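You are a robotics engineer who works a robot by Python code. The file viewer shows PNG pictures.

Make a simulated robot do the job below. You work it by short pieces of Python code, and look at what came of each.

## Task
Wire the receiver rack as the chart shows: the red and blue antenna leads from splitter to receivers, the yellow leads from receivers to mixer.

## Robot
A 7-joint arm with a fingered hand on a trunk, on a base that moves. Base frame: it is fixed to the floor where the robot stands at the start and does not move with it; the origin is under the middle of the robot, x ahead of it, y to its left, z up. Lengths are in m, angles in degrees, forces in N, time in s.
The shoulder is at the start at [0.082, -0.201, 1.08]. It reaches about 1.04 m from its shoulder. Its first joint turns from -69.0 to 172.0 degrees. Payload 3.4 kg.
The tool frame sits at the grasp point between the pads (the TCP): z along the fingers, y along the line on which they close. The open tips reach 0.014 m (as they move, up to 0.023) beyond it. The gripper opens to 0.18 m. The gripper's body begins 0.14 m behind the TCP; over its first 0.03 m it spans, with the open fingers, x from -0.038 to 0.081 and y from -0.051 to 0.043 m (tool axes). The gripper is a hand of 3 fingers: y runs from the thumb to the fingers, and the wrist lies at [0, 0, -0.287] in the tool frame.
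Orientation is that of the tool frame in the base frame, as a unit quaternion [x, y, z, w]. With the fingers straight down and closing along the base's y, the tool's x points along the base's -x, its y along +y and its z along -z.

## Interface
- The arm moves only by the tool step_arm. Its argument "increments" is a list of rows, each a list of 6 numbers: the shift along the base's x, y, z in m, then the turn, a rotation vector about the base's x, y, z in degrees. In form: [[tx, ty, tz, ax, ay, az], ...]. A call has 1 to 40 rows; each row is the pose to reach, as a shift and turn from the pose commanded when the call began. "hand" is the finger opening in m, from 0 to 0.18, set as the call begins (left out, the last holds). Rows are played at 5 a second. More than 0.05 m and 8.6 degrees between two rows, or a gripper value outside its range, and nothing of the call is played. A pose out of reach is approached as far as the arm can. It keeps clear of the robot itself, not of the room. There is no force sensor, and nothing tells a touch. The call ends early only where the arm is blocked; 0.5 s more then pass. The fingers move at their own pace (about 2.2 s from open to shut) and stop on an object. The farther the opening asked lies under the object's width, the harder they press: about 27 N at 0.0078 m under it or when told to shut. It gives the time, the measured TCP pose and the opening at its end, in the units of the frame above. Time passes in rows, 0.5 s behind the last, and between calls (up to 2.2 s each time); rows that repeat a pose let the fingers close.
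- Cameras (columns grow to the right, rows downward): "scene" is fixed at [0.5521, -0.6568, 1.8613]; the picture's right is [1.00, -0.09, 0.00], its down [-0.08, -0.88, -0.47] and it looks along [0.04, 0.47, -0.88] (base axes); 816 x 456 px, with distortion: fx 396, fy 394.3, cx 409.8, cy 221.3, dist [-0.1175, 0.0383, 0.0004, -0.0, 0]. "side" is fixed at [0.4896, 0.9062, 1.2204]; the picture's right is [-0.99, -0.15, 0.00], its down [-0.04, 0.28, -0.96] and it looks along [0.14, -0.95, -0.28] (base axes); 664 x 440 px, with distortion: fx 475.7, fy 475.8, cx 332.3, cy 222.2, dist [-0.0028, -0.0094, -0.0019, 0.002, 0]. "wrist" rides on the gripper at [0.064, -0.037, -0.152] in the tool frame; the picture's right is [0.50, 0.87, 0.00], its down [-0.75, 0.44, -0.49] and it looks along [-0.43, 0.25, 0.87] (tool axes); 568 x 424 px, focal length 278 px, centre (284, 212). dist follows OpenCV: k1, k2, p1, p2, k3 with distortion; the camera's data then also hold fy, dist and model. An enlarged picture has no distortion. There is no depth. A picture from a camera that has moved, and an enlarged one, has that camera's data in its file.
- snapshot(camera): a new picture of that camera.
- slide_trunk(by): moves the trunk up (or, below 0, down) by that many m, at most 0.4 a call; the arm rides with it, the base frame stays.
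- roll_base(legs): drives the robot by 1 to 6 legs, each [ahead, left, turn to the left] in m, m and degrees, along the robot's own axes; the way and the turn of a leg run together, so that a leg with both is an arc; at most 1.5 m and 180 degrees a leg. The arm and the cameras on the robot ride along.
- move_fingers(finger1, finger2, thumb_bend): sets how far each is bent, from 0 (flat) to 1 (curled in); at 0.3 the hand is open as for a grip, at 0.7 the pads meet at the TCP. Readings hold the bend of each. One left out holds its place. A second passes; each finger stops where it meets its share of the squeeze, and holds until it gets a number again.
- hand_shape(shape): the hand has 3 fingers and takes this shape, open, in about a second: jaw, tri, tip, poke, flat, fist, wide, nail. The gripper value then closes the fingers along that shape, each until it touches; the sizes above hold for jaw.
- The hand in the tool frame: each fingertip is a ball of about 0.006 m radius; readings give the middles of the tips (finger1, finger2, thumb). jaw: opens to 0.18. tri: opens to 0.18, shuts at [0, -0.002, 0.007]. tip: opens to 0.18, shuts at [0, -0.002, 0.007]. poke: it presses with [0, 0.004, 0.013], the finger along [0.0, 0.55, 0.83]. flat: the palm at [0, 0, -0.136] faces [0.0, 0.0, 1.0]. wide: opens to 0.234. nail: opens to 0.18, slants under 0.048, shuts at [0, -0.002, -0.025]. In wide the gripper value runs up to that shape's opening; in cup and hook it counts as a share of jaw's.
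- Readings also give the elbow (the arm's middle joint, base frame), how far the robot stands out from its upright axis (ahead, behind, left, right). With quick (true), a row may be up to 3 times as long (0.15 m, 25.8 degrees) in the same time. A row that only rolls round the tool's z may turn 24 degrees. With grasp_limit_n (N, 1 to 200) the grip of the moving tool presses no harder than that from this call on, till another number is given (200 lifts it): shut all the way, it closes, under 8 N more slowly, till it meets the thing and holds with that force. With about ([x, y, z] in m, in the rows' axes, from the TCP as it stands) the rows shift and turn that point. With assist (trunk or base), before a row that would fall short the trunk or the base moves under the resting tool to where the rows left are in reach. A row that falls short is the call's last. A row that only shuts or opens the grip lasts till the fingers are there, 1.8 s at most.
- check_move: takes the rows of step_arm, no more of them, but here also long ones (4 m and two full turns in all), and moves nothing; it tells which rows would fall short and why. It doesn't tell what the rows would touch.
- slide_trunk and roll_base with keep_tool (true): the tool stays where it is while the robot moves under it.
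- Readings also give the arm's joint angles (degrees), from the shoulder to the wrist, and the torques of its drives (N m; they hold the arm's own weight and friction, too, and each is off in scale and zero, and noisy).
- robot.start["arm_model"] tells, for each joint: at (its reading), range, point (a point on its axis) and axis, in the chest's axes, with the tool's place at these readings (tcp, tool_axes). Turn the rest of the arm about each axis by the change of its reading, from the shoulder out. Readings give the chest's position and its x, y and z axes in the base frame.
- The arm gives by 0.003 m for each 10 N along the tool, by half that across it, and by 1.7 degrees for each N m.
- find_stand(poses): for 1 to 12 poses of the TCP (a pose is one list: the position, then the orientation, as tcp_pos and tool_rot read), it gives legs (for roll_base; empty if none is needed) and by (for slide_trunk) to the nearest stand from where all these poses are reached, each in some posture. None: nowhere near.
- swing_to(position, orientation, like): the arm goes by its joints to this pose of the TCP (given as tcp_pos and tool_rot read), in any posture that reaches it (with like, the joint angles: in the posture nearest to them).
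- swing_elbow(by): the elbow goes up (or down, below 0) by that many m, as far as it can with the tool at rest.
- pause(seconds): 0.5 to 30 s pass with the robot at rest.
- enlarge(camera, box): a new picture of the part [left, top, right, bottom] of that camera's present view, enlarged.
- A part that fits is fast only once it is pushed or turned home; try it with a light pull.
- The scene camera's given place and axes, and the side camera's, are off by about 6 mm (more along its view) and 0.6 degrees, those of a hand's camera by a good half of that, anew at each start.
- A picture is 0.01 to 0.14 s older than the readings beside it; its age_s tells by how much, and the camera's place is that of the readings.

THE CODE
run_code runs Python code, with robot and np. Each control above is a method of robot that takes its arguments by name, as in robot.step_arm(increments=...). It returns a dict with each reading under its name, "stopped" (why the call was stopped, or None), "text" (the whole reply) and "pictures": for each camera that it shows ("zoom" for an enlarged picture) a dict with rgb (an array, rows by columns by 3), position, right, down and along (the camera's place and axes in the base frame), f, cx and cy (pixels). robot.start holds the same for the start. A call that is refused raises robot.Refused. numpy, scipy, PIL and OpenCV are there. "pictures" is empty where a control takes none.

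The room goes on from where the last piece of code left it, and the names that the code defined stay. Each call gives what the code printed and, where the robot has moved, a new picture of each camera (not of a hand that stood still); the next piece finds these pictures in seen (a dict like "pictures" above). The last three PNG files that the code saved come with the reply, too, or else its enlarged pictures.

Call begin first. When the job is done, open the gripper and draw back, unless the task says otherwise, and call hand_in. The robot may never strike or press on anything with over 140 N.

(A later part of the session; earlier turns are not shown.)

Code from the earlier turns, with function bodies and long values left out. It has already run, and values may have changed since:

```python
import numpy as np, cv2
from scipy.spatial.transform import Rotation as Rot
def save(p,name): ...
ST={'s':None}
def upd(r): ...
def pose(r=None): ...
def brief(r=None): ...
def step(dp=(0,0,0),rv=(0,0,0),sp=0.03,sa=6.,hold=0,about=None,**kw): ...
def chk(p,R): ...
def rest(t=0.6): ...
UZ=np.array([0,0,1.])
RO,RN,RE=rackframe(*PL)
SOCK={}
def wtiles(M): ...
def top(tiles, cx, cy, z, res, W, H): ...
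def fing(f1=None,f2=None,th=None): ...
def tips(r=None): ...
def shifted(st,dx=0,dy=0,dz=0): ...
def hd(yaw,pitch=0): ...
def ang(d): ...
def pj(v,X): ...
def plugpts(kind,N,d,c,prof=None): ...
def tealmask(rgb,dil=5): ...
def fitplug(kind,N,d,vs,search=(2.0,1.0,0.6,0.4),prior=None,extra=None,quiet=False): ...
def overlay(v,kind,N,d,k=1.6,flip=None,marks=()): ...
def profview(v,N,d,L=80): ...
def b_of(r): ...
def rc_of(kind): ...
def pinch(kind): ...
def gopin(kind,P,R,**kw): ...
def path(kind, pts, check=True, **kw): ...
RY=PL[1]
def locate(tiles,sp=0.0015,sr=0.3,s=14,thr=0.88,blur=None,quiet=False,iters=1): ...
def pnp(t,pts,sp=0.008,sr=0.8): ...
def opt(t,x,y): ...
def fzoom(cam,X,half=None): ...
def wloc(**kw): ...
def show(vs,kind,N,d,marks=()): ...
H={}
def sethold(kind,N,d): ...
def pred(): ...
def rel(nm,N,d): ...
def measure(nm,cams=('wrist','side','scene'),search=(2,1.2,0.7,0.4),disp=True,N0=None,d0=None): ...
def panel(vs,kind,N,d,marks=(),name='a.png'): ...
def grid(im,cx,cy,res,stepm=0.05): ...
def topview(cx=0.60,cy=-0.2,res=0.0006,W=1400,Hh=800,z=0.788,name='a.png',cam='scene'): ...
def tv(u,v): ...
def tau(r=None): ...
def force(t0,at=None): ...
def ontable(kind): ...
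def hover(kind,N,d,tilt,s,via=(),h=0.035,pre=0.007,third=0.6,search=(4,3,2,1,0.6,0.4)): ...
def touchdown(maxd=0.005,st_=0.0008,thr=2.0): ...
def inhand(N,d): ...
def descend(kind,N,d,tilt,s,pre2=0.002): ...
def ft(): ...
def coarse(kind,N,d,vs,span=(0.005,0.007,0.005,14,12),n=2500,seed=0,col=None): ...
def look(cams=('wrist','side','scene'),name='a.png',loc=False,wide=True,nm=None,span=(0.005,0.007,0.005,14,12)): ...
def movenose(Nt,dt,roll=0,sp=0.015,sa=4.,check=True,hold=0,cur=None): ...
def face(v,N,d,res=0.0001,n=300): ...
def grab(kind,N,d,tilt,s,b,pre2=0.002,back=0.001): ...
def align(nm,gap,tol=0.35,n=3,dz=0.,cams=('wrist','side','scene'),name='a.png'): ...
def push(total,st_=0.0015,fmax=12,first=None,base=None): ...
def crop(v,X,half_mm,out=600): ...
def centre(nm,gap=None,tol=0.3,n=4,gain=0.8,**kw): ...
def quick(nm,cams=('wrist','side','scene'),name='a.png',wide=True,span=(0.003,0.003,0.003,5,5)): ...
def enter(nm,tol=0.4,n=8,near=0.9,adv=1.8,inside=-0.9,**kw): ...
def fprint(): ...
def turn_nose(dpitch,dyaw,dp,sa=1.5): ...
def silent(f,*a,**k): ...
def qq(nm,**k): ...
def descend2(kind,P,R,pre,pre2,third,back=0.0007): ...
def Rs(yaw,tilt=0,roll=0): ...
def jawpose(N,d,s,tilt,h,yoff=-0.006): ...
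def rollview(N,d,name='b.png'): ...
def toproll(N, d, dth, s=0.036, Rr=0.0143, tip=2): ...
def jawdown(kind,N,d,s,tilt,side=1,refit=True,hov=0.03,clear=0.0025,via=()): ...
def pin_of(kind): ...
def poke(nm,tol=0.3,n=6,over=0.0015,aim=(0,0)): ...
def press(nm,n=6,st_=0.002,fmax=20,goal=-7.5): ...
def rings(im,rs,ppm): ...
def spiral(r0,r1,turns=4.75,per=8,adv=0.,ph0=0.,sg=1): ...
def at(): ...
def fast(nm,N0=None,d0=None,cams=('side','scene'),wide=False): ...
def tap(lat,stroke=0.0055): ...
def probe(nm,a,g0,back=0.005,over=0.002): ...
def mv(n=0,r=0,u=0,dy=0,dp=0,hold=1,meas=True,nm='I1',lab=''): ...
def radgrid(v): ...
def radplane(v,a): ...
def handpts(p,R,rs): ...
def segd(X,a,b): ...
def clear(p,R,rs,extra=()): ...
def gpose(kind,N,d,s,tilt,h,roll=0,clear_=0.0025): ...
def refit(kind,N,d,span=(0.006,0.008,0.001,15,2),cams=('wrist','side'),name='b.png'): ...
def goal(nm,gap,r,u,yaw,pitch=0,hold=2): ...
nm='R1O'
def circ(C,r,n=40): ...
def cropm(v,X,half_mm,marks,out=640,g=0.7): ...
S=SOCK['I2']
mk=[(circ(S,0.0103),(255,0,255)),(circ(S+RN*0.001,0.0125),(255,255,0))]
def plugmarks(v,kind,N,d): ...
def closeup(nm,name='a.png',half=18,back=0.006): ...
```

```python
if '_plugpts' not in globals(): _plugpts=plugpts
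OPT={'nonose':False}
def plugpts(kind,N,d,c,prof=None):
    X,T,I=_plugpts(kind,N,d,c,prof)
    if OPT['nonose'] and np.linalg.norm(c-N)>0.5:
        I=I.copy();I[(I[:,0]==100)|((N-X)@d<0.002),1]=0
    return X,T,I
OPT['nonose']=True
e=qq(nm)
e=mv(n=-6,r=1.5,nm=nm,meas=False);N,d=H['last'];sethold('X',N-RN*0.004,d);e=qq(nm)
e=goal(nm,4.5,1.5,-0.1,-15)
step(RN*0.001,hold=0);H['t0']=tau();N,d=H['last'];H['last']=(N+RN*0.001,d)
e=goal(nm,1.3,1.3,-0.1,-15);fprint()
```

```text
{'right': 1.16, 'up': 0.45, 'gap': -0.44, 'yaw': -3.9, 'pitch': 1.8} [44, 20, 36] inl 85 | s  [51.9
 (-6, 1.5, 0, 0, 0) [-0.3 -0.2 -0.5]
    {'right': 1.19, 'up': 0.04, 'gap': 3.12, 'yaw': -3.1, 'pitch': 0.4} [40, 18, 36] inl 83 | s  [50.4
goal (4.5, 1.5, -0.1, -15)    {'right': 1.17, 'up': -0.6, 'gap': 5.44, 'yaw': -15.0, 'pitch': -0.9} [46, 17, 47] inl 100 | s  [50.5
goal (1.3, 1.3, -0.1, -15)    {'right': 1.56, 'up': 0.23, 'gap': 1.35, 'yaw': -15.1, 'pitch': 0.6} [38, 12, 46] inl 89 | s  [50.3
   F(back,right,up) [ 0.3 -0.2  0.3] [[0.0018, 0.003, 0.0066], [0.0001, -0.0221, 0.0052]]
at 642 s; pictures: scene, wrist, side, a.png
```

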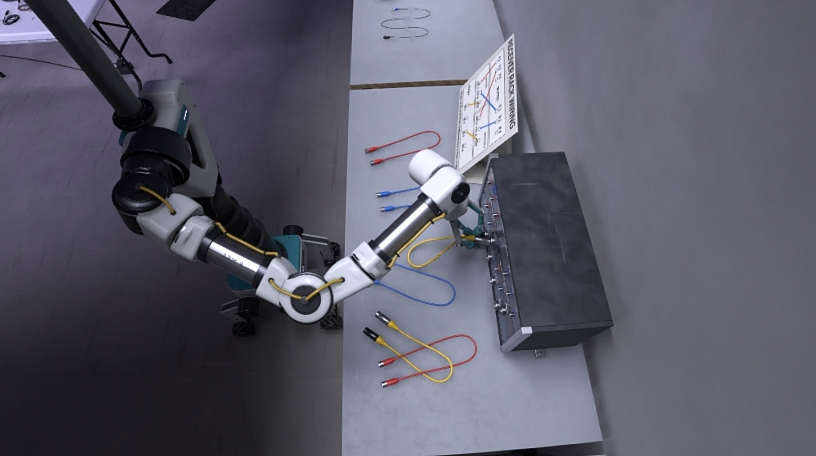

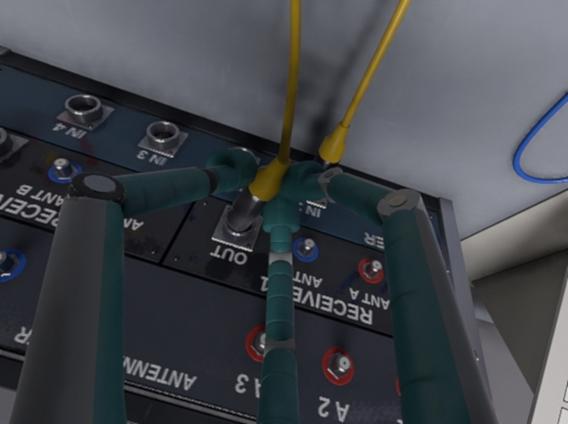

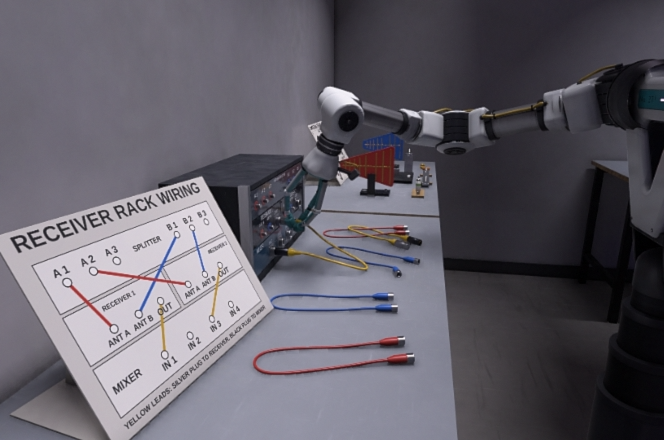

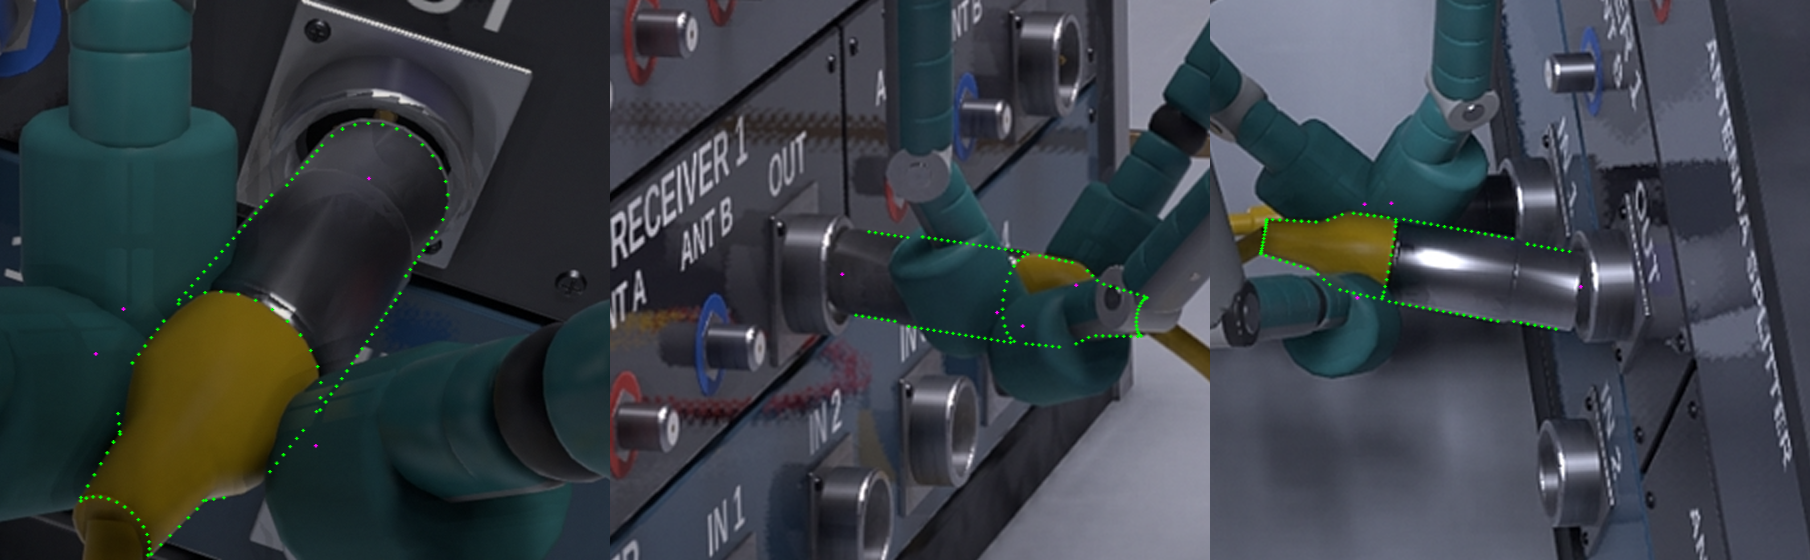

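```python
e=mv(r=-2.6,u=-0.2,nm=nm)
e=mv(n=1.0,dy=2,nm=nm)
e=mv(n=0.8,dy=2,nm=nm)
closeup(nm,'b.png')
```

```text
(0, -2.6, -0.2, 0, 0) [1.  0.8 0.4]    {'right': 0.55, 'up': -0.34, 'gap': 1.48, 'yaw': -17.3, 'pitch': -0.2} [36, 8, 50] inl 76 | s  [52.9
 (1.0, 0, 0, 2, 0) [2.5 0.7 0.3]    {'right': 0.8, 'up': -0.32, 'gap': 0.68, 'yaw': -15.5, 'pitch': -0.2} [37, 20, 36] inl 75 | s  [50.9
 (0.8, 0, 0, 2, 0) [ 3.   0.9 -0.1]    {'right': 0.87, 'up': -0.37, 'gap': 0.66, 'yaw': -13.7, 'pitch': 0.4} [35, 17, 38] inl 77 | s  [51.8
at 646 s; pictures: scene, wrist, side, a.png, b.png
```

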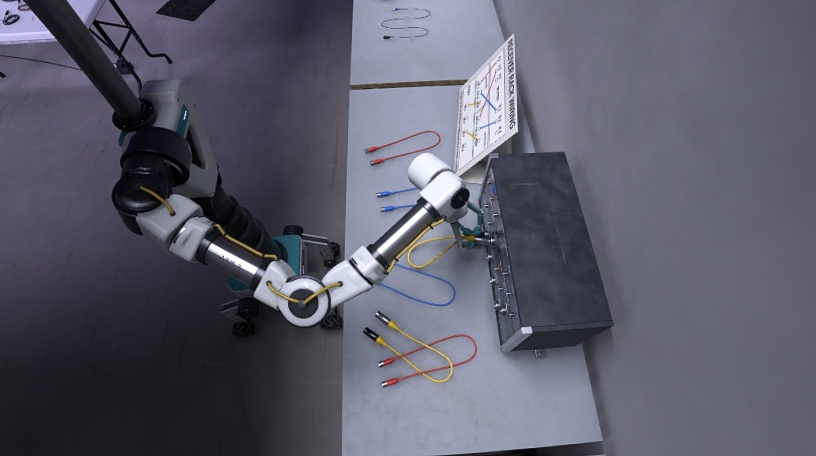

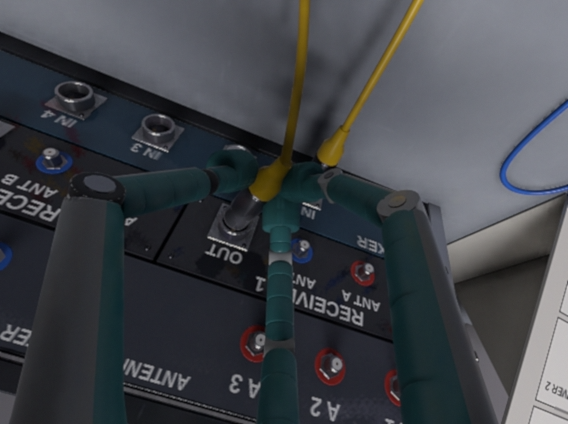

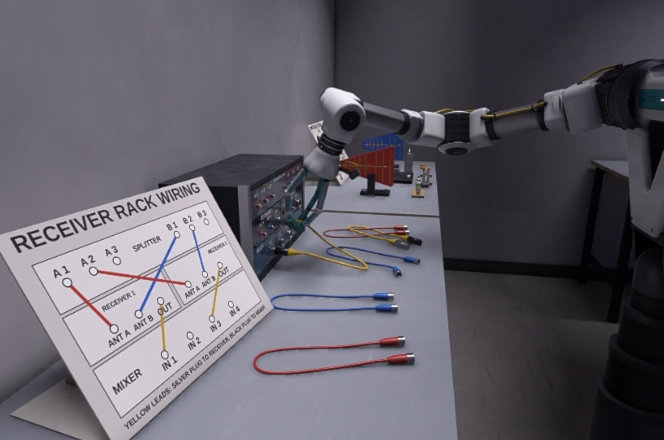

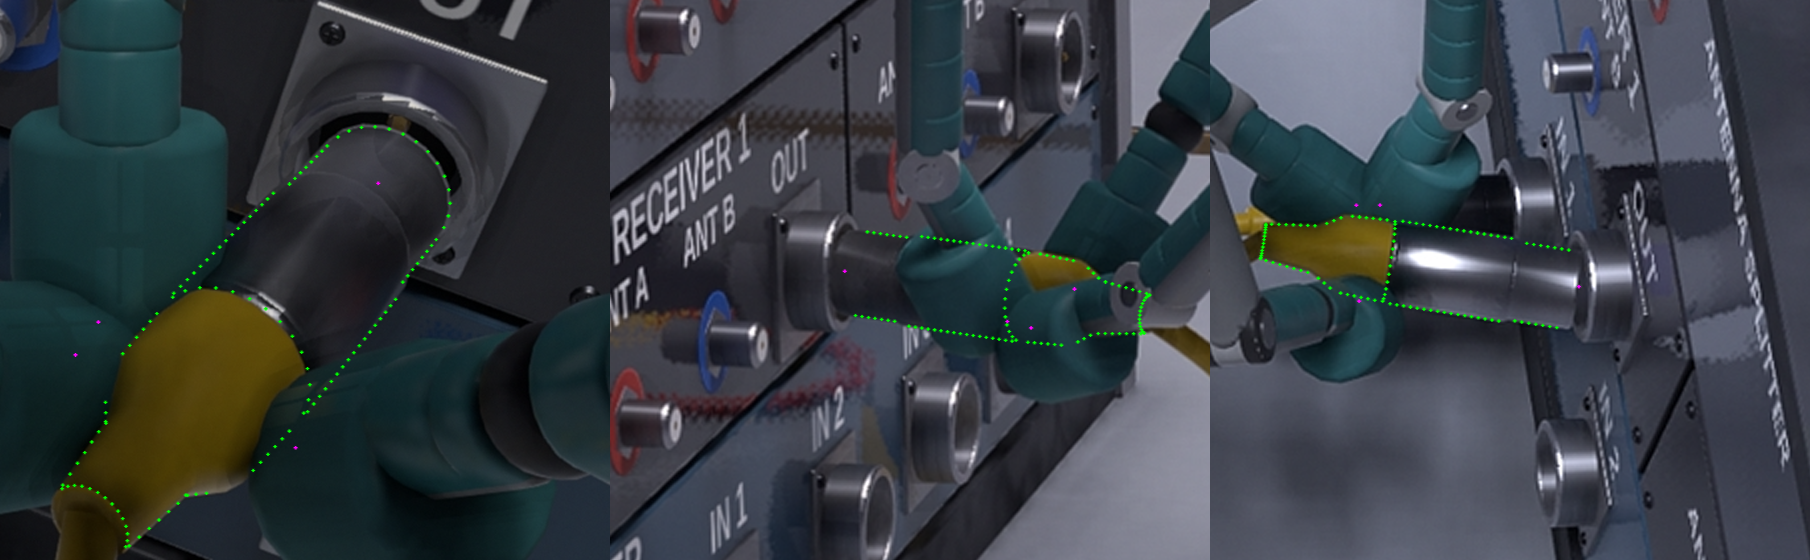

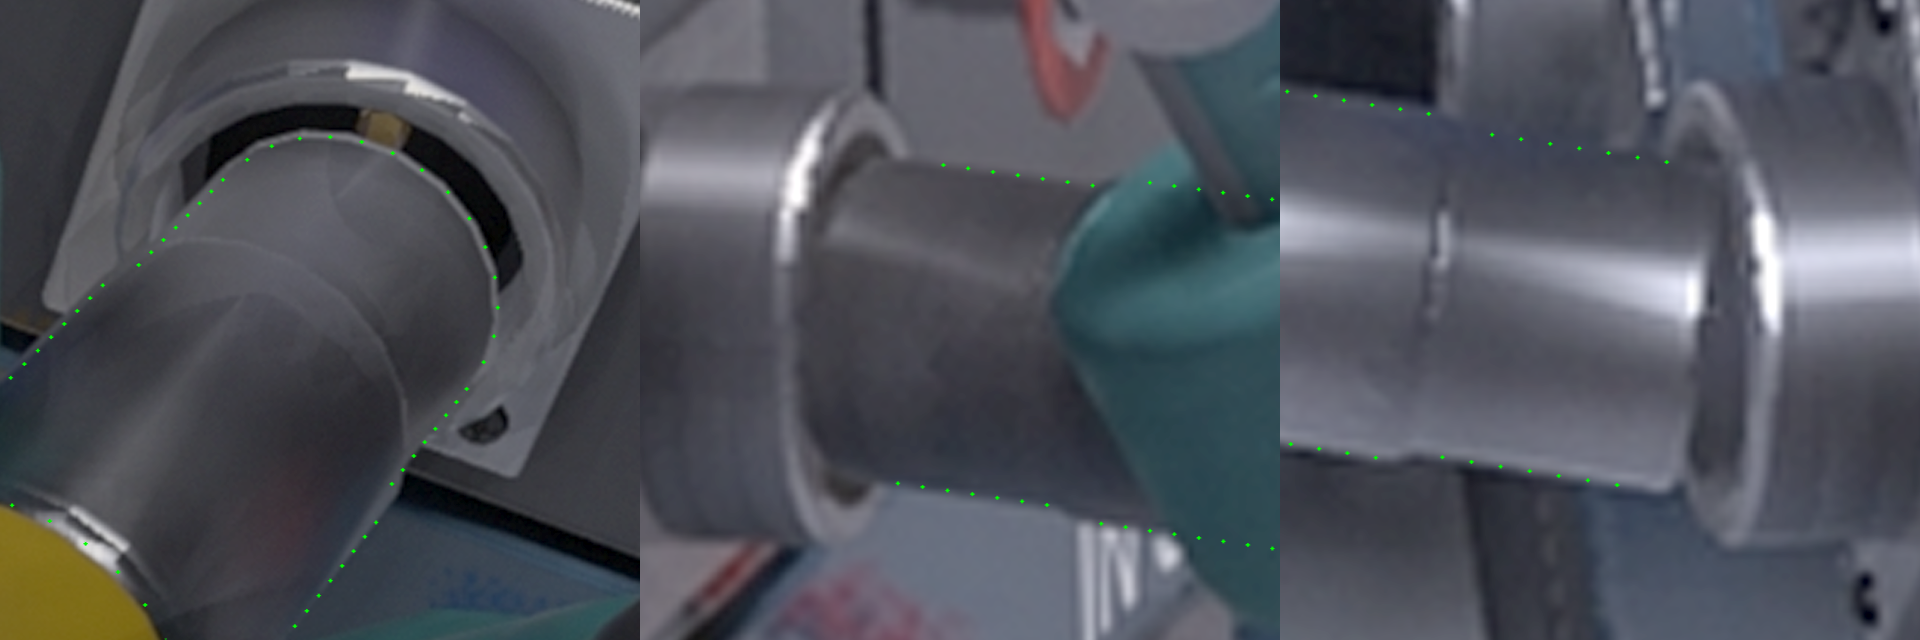

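```python
def wig(n=0,r=0,u=0,dy=0,dp=0,au=1.5,an=0.,ar=0.,cyc=3,nm='I1',meas=True):
    N,d=H['last'];rows=[];K=cyc*6
    for k in range(1,K+1):
        f=k/K;ph=2*np.pi*k/6
        v=RN*(n*f-an*(1-np.cos(2*ph))/2)+RE*(r*f+ar*np.sin(ph))+UZ*(u*f+au*np.sin(ph)*1.15)
        rows.append([float(x) for x in np.r_[v*1e-3,(RE*dp+UZ*dy)*f]])
    rows.append(rows[-1])
    upd(robot.step_arm(increments=rows,about=[float(x) for x in N-pose()[0]]));F=silent(fprint)
    print('wig',(n,r,u,dy,dp),F.round(1),end='' if meas else '\n')
    y,p=ang(d);sethold(H['kind'],N+RN*n*0.5e-3,hd(y+dy,p+dp))
    if meas: return qq(nm)
    H['last']=pred()
e=wig(u=0.6,au=2,nm=nm)
e=wig(n=0.5,dy=4,au=2,nm=nm)
```

```text
wig (0, 0, 0.6, 0, 0) [2.9 0.9 0.5]    {'right': 1.19, 'up': -0.41, 'gap': 0.14, 'yaw': -14.0, 'pitch': -0.9} [38, 17, 37] inl 81 | s  [53.1
wig (0.5, 0, 0, 4, 0) [5.  0.6 0.4]    {'right': 0.91, 'up': -0.22, 'gap': 0.07, 'yaw': -9.2, 'pitch': 0.8} [45, 15, 39] inl 79 | s  [52.7
at 655 s; pictures: scene, wrist, side, a.png
```

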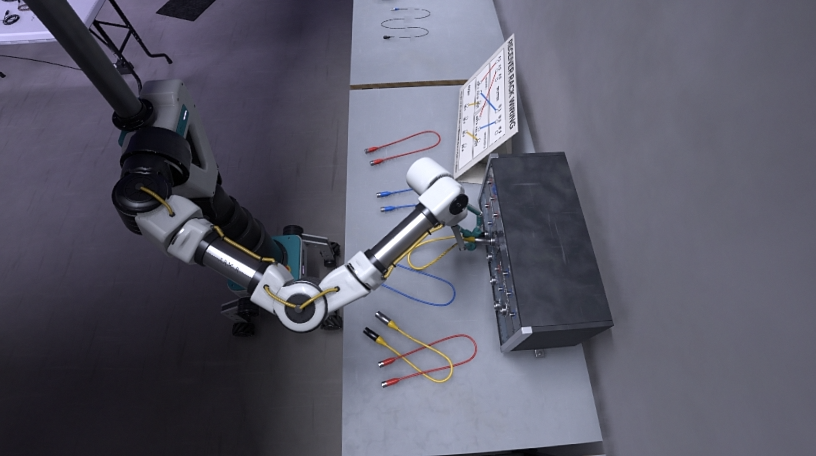

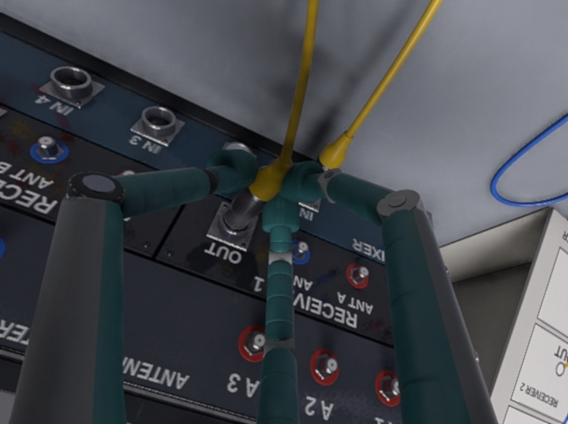

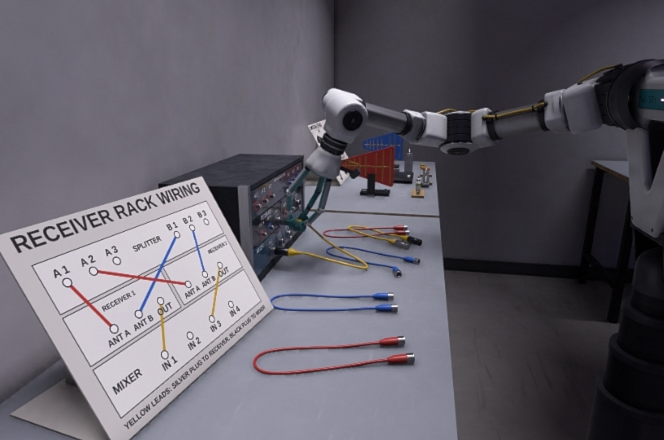

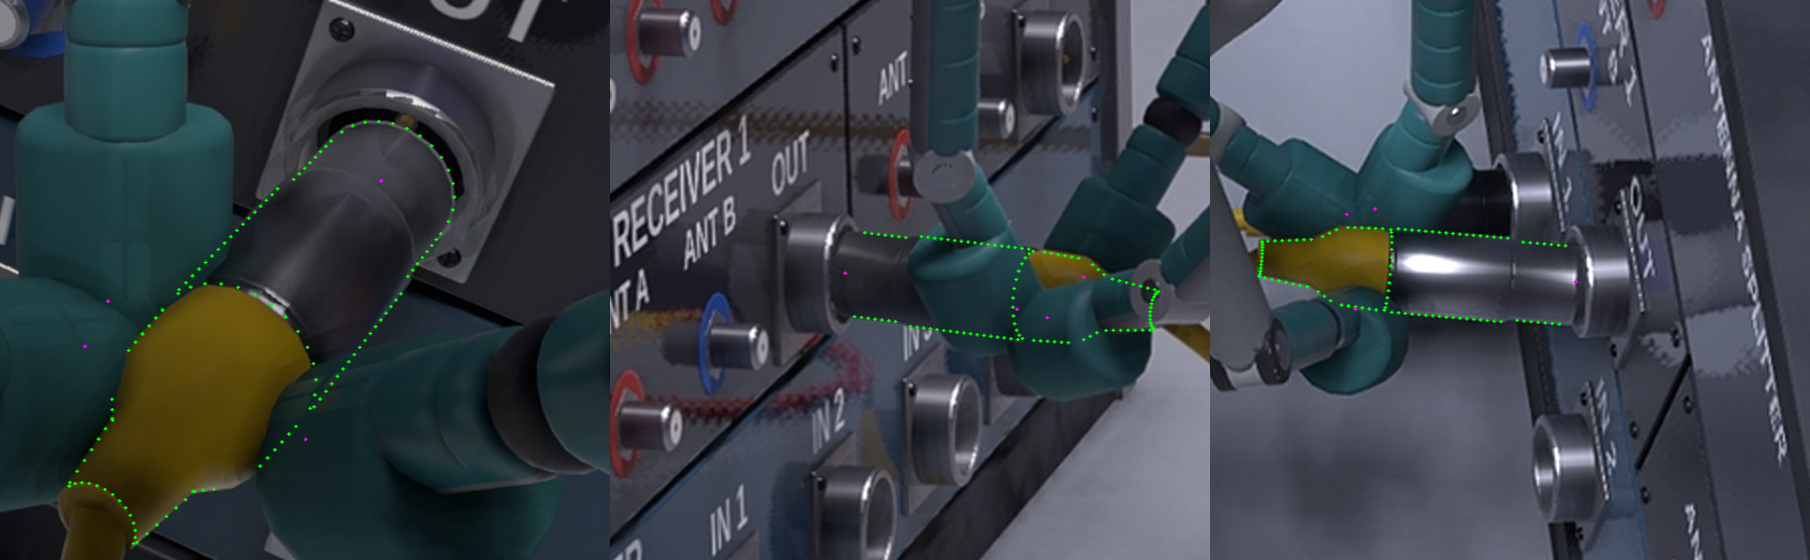

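```python
e=wig(n=-1.6,r=-1.5,u=0.3,au=1,an=1.2,nm=nm)
e=wig(n=0.8,dy=2,au=1.5,an=1.2,nm=nm)
```

```text
wig (-1.6, -1.5, 0.3, 0, 0) [ 0.5 -0.  -0.2]    {'right': -0.99, 'up': -0.16, 'gap': 0.76, 'yaw': -9.0, 'pitch': -0.1} [44, 17, 32] inl 80 | s  [51.6
wig (0.8, 0, 0, 2, 0) [2.9 0.6 0.6]    {'right': -1.18, 'up': -0.28, 'gap': 0.38, 'yaw': -7.0, 'pitch': -0.4} [43, 24, 35] inl 87 | s  [52.0
at 665 s; pictures: scene, wrist, side, a.png
```

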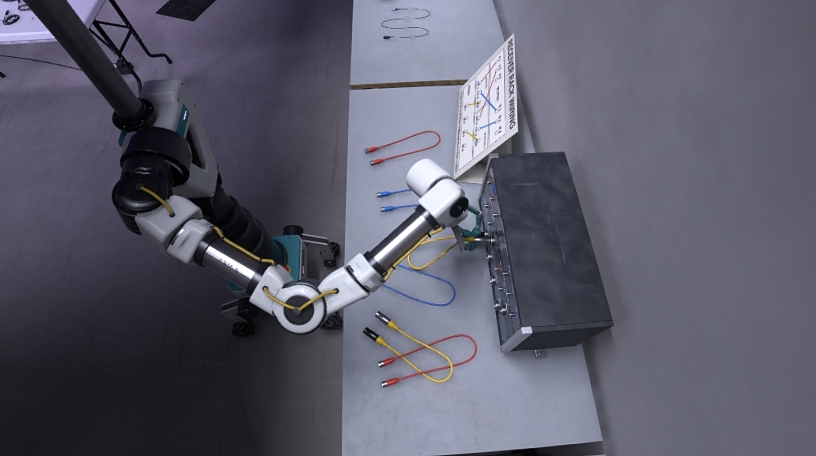

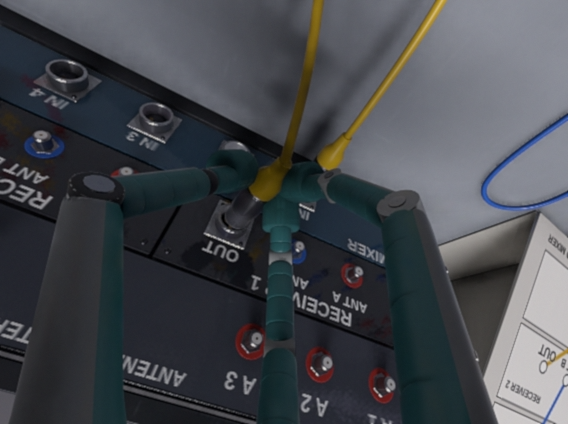

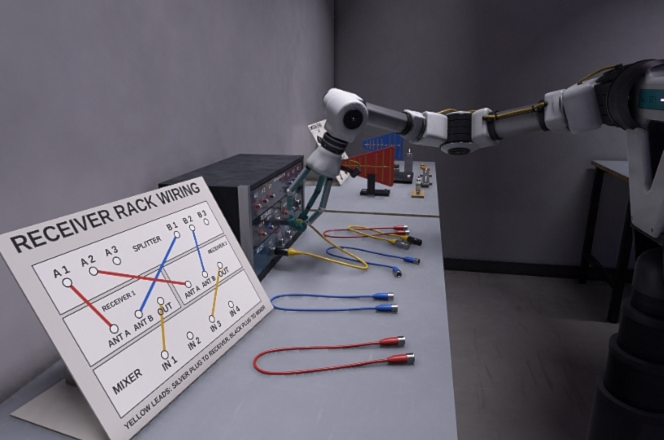

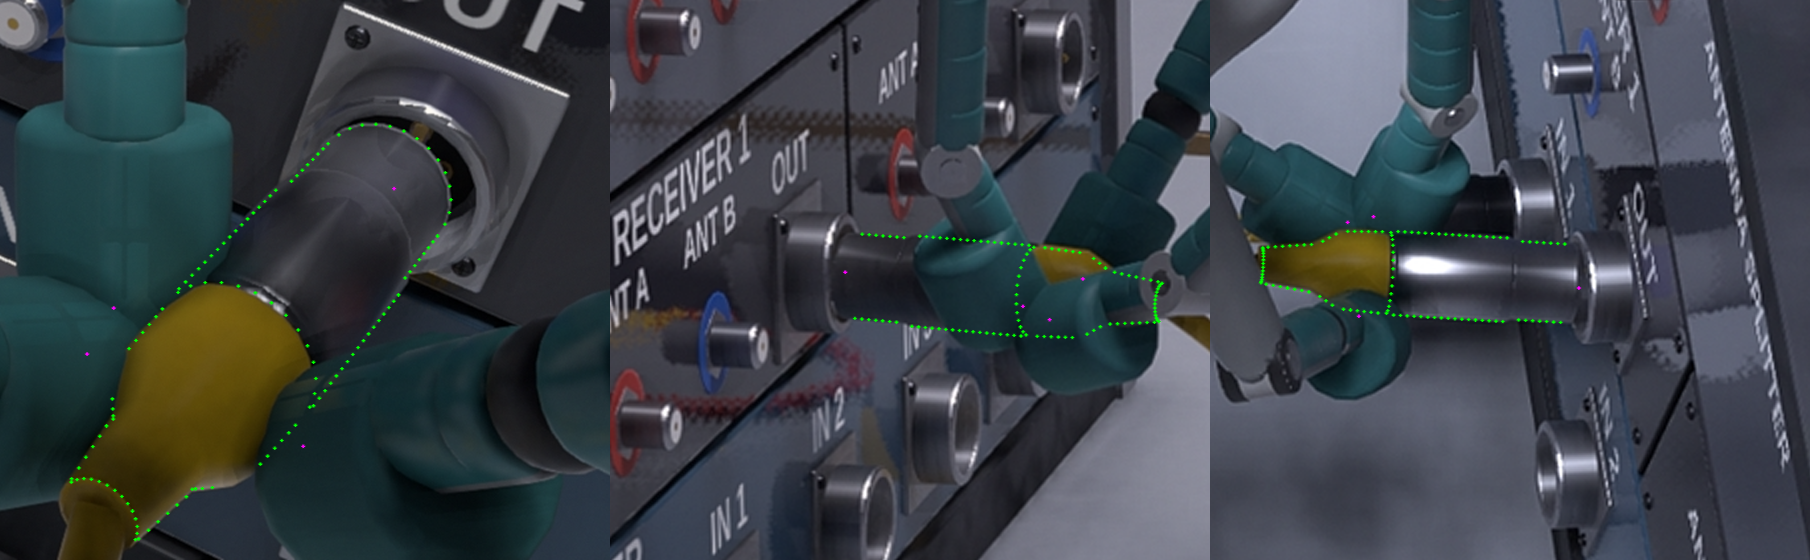

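```python
step(-RN*0.004,sp=0.002);N,d=H['last'];H['last']=(N-RN*0.003,d)
OPT['nonose']=False
e=goal(nm,16,0,0,0)
N,d=H['last']
def profo(v,kind,N,d,L=80):
    im=profview(v,N,d,L);im=(255*(im/255.)**0.7).astype(np.uint8)
    X,T,I=plugpts(kind,N,d,np.array(v['position']));c=np.array(v['position'])
    w=c-N;w0=w-d*(w@d);a=w0/np.linalg.norm(w0);b=np.cross(d,a);O=N-d*(L/2-5)*1e-3
    for x in X[I[:,1]>0]:
        q=c+(x-c)*((O-c)@a)/((x-c)@a);u=(q-O)@(-d)/0.00005+L*10;w_=280-(q-O)@b/0.00005
        cv2.circle(im,(int(u),int(w_)),2,(0,255,0),-1)
    return im
save(np.vstack([profo(v,'X',N,d) for v in H['vs']]),'b.png')
```

```text
goal (16, 0, 0, 0)    {'right': -0.1, 'up': 0.67, 'gap': 16.81, 'yaw': -0.1, 'pitch': 0.1} [49, 30, 35] inl 85 | s  [50.7
at 669 s; pictures: scene, wrist, side, a.png, b.png
```

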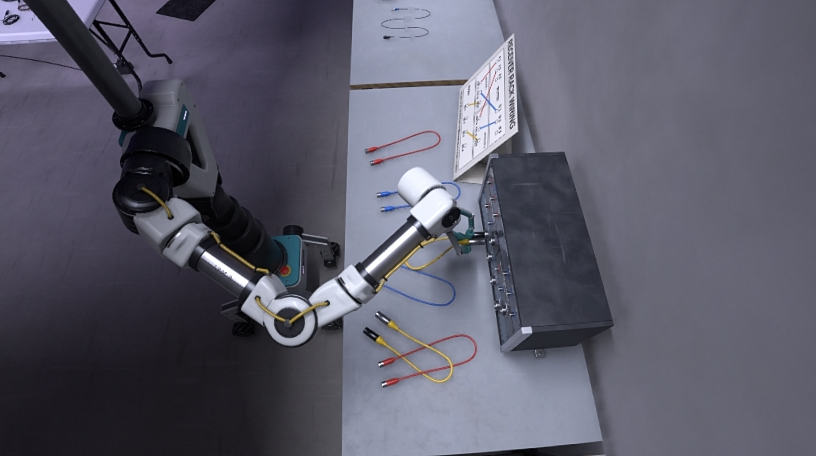

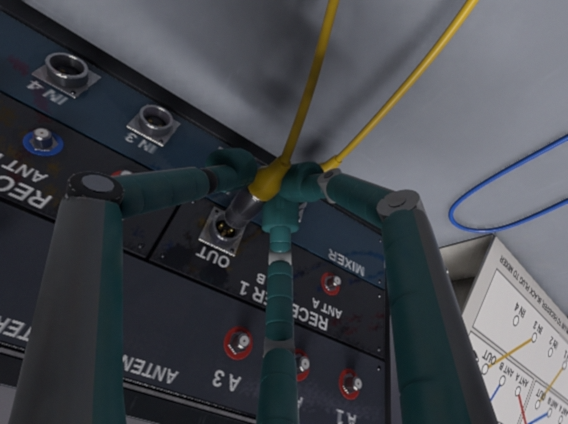

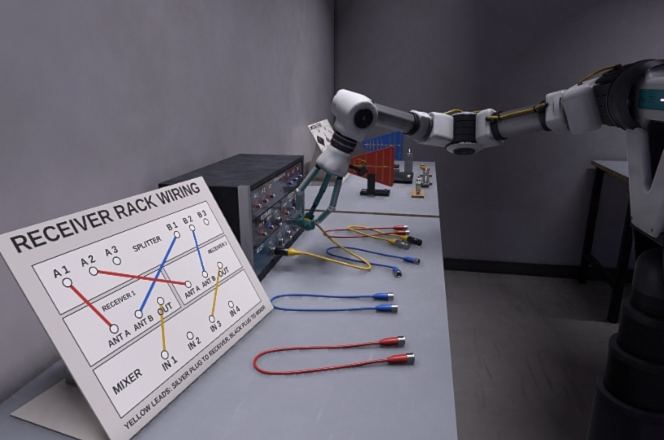

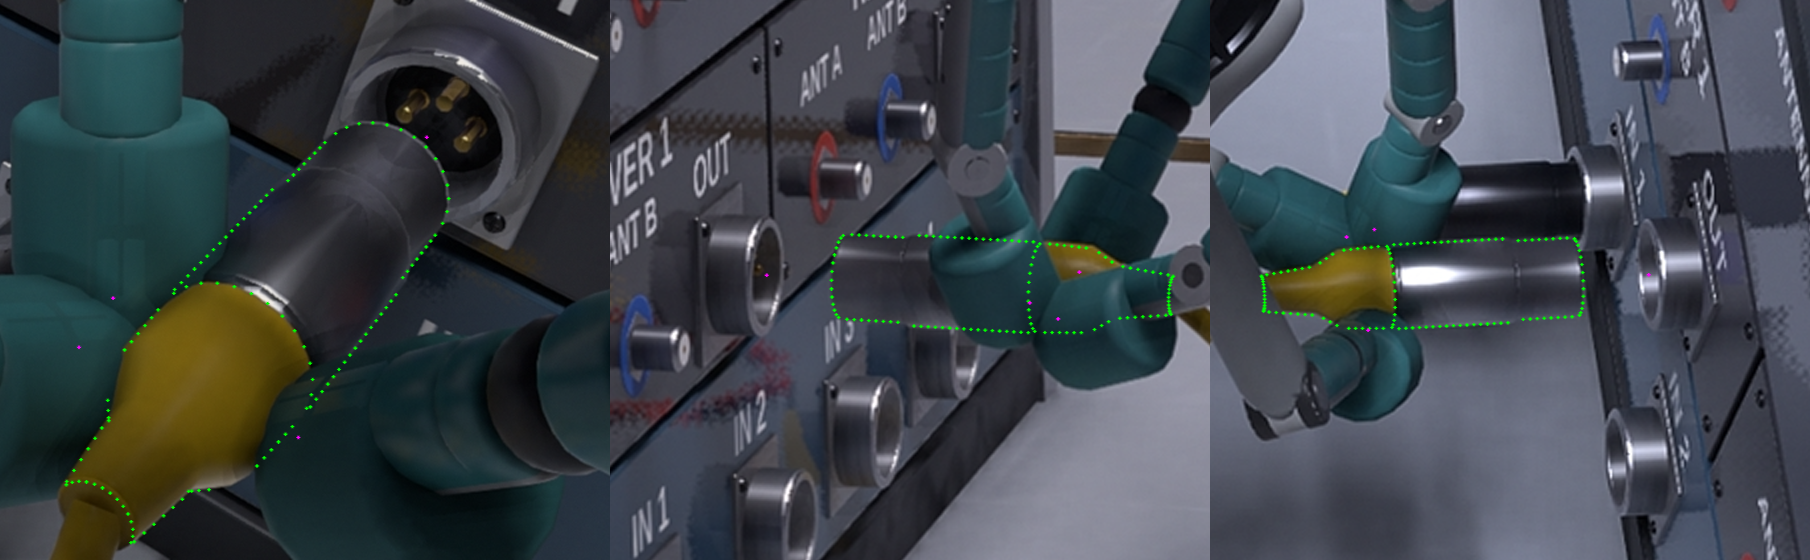

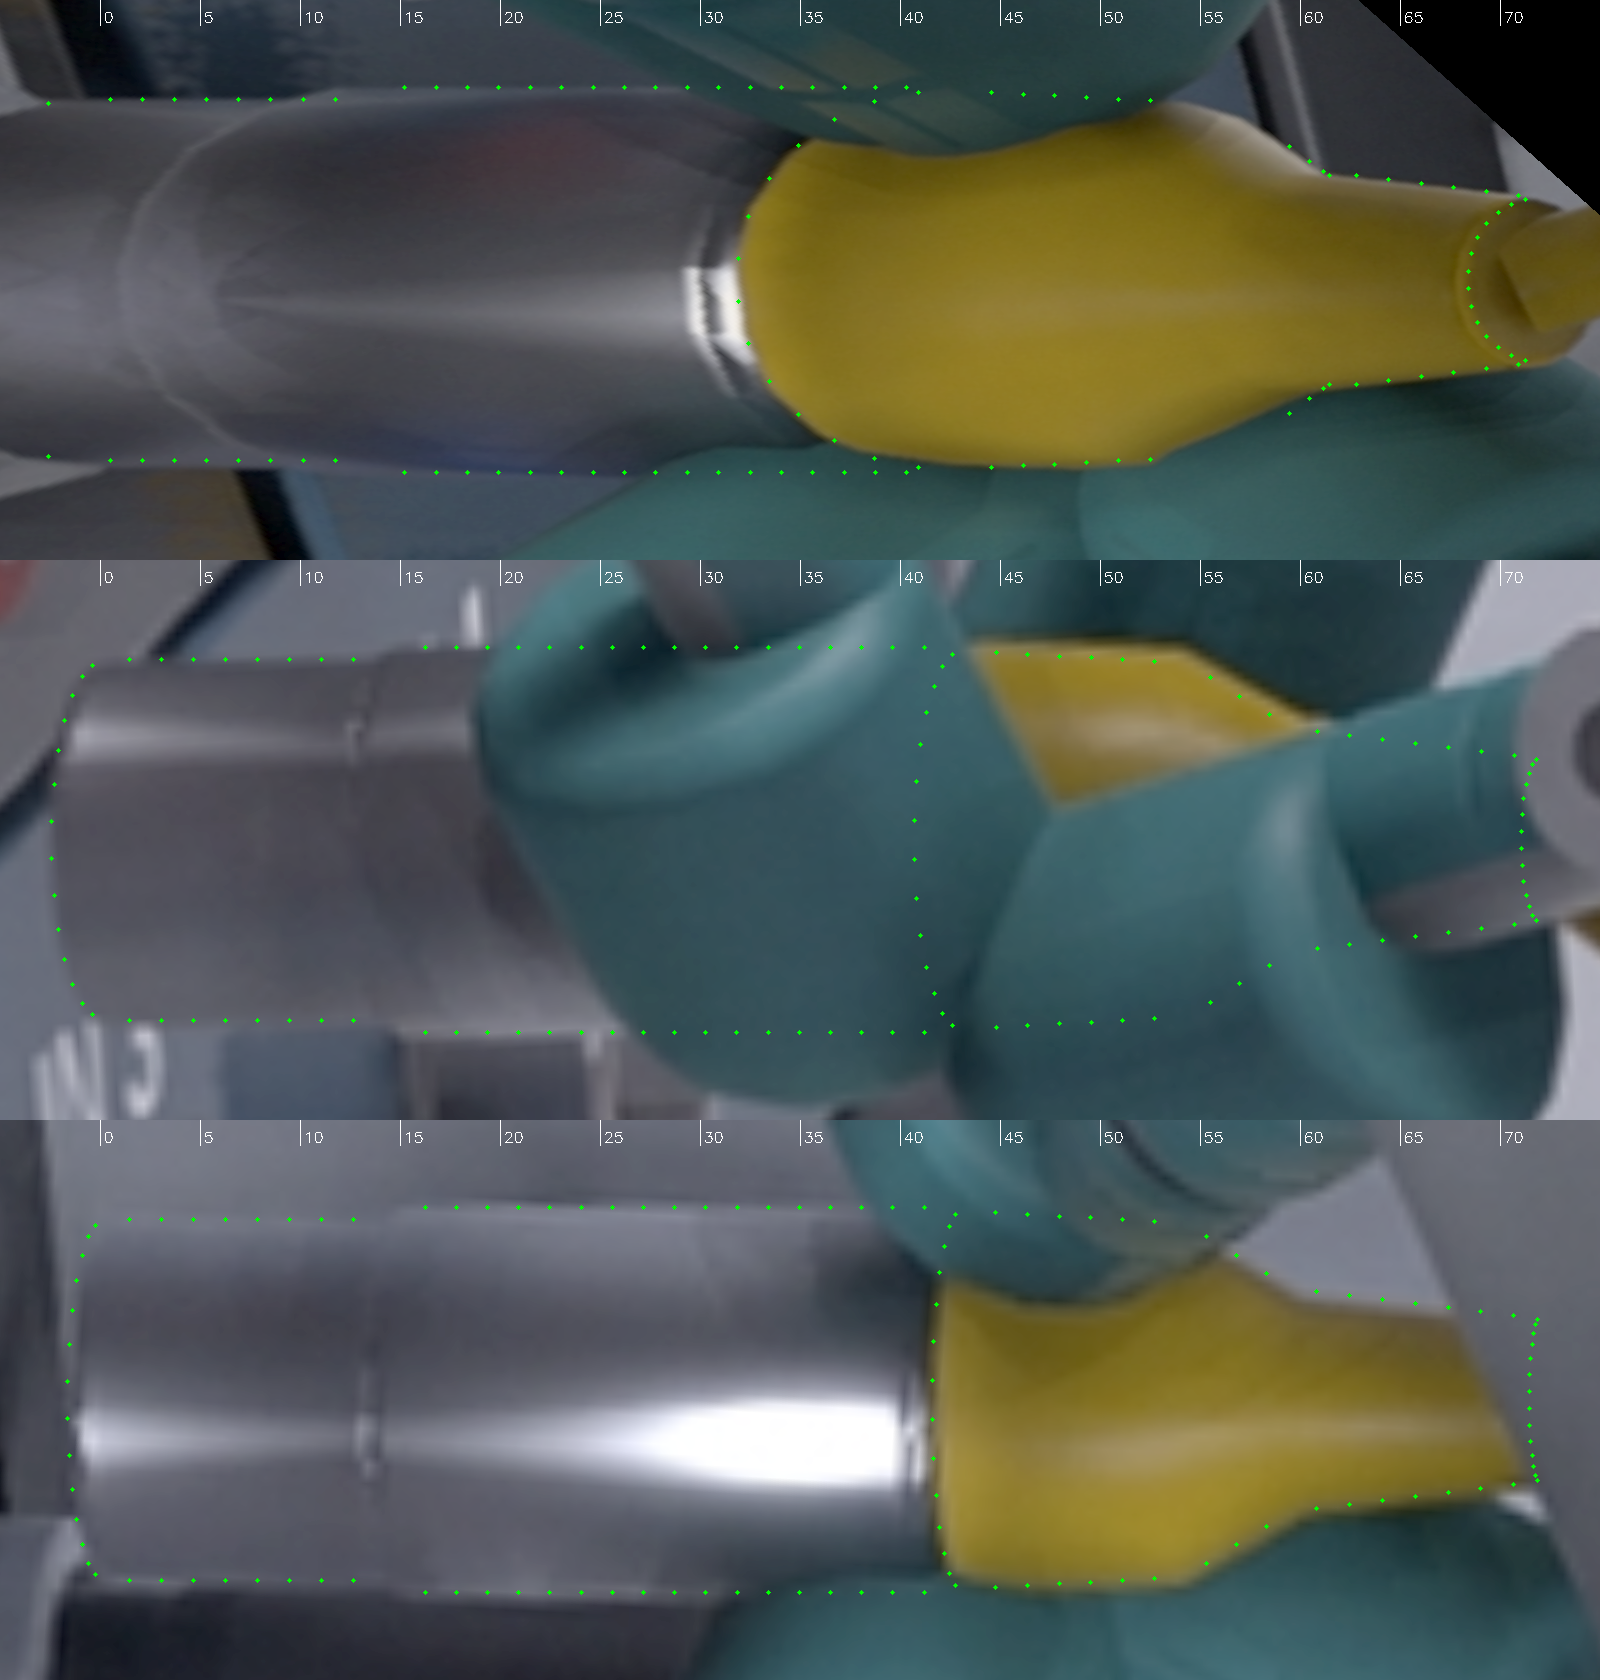

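```python
def target(Nt,dt,roll,cur=None):
    N,d=cur or pred();p,R=pose();y0,p0=ang(d);y1,p1=ang(dt)
    A=(Rot.from_euler('ZYX',[y1,-p1,roll],degrees=True)*Rot.from_euler('ZY',[y0,-p0],degrees=True).inv()).as_matrix()
    return np.array(Nt)+A@(p-N),A@R
rs=[np.hypot(*t[:2]) for t in ST['s']['fingertips']]
Nt=SOCK[nm]-RN*0.03;print(clear(*target(Nt,hd(35),0),rs))
for ro in(30,45,59):
    for yw in(-14,0,14):
        p,R=target(SOCK[nm]+RN*(0.008 if yw==0 else 0),hd(RY+yw),ro);print(ro,yw,clear(p,R,rs),chk(p,R).split('\n')[0])
movenose(Nt,hd(35),sp=0.008,sa=4,hold=2);rest()
N,d=look(cams=('wrist','side'),loc=True);rollview(N,d,'c.png')
```

```text
{'R2A': 49.4, 'rack': 53.8, 'R1O': 54.6, 'B1': 58.8}
30 -14 {'R1O': 26.5, 'rack': 32.1, 'R1B': 36.8, 'A3': 37.2} every row is in reach
30 0 {'R1O': 20.2, 'rack': 28.2, 'A3': 38.4, 'R1B': 40.6} every row is in reach
30 14 {'R1O': 27.5, 'rack': 38.1, 'R2A': 41.6, 'A3': 49.7} every row is in reach
45 -14 {'R1O': 26.7, 'rack': 33.5, 'R1B': 40.1, 'A3': 47.0} every row is in reach
45 0 {'R1O': 20.2, 'rack': 28.2, 'R1B': 43.8, 'I2': 45.9} every row is in reach
45 14 {'R1O': 27.3, 'rack': 33.1, 'R2A': 40.8, 'I2': 48.1} every row is in reach
59 -14 {'R1O': 27.0, 'rack': 34.9, 'R1B': 43.7, 'I1': 46.1} every row is in reach
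59 0 {'R1O': 20.2, 'rack': 28.2, 'I2': 42.8, 'R1B': 47.2} every row is in reach
59 14 {'R1O': 27.0, 'rack': 28.2, 'B1': 40.2, 'B2': 41.1} every row is in reach
locate n 16 corr [-0.4   0.42 -0.87  0.02 -0.08 -0.04] med res mm 0.013
fit N [ 0.7628 -0.2192  0.8888] yaw,pitch [35.2  0.1] sd [0.04 0.06 0.06 0.06 0.08] n [40, 44] inl 80
  tips (s,left,up) f1 [50.2, 13.1, -1.5] f2 [44.1, 13.1, 1.7] th [48.6, -12.0, 1.3] rel tilt 25.0 t 672.0
at 672 s; pictures: scene, wrist, side, a.png, c.png
```

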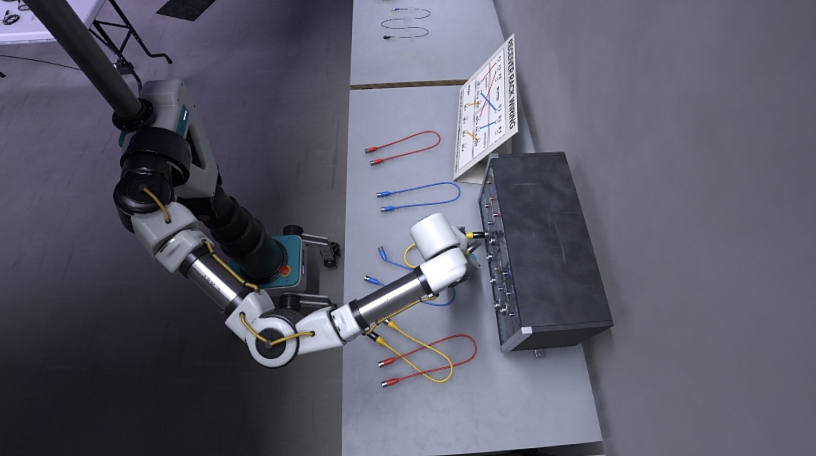

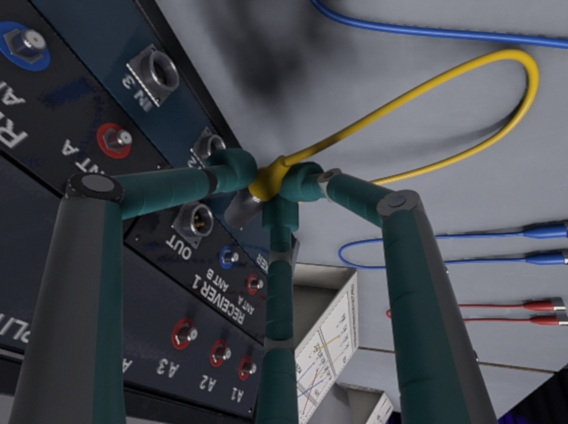

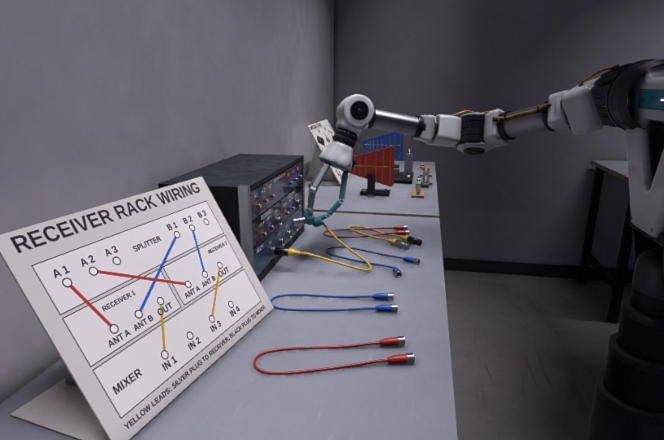

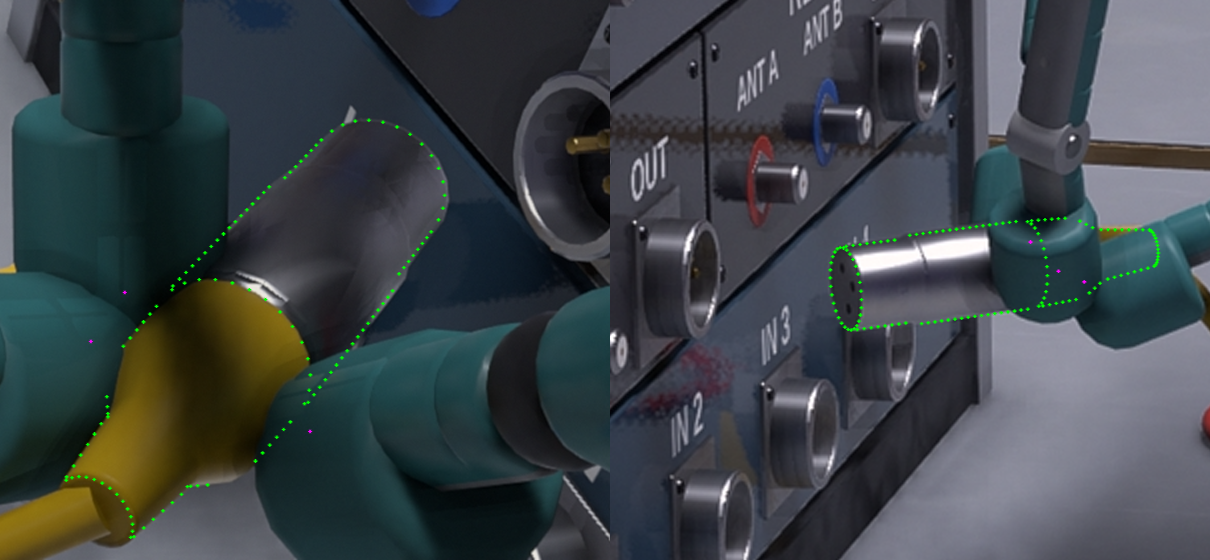

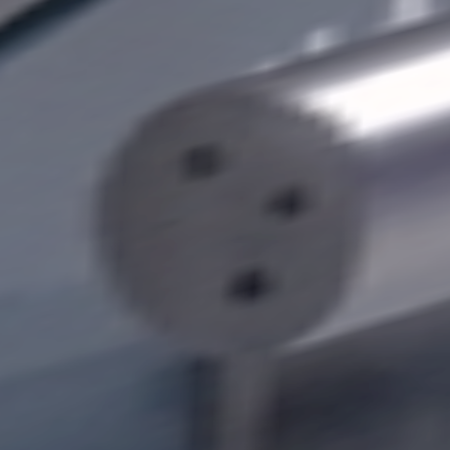

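```python
for yw in(-14,0,14):
    p,R=target(SOCK[nm]+RN*(0.008 if yw==0 else 0),hd(RY+yw),70);print(yw,clear(p,R,rs),chk(p,R).split('\n')[0])
movenose(SOCK[nm]-RN*0.03,hd(10),sp=0.008,sa=4,cur=H['last'])
movenose(SOCK[nm]-RN*0.02,hd(RY),roll=70,sp=0.008,sa=4,hold=2);brief()
e=qq(nm,span=(0.005,0.005,0.005,6,6));print(H['log'])
```

```text
-14 {'R1O': 26.4, 'rack': 35.9, 'I1': 43.4, 'R1B': 47.1} every row is in reach
0 {'R1O': 19.3, 'rack': 27.7, 'I2': 40.2, 'B1': 46.8} every row is in reach
14 {'rack': 24.2, 'R1O': 26.0, 'B1': 28.5, 'B2': 36.4} every row is in reach
t 678.8 tcp [0.7237, -0.2181, 0.9001] q [38.2, 41.9, -27.5, 62.2, -58.4, 61.7, 83.1] bend [0.71, 0.7, 0.61] stopped None
    {'right': -1.09, 'up': -0.7, 'gap': 19.26, 'yaw': 0.9, 'pitch': -0.2} [35, 45, 29] inl 92 | s  [50.3
locate n 9 corr [-0.1  -0.14  0.49 -0.04 -0.07 -0.04] med res mm 0.01
fit N [ 0.775  -0.2187  0.8887] yaw,pitch [-1.4 -0.2] sd [0.04 0.1  0.05 0.1  0.07] n [35, 45, 29] inl 92
  tips (s,left,up) f1 [50.3, 7.1, 10.7] f2 [44.2, 3.5, 12.0] th [48.5, -3.9, -11.1] rel tilt 26.1 t 679.3
R1O {'right': -1.09, 'up': -0.7, 'gap': 19.26, 'yaw': 0.9, 'pitch': -0.2}
at 679 s; pictures: scene, wrist, side, a.png
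```

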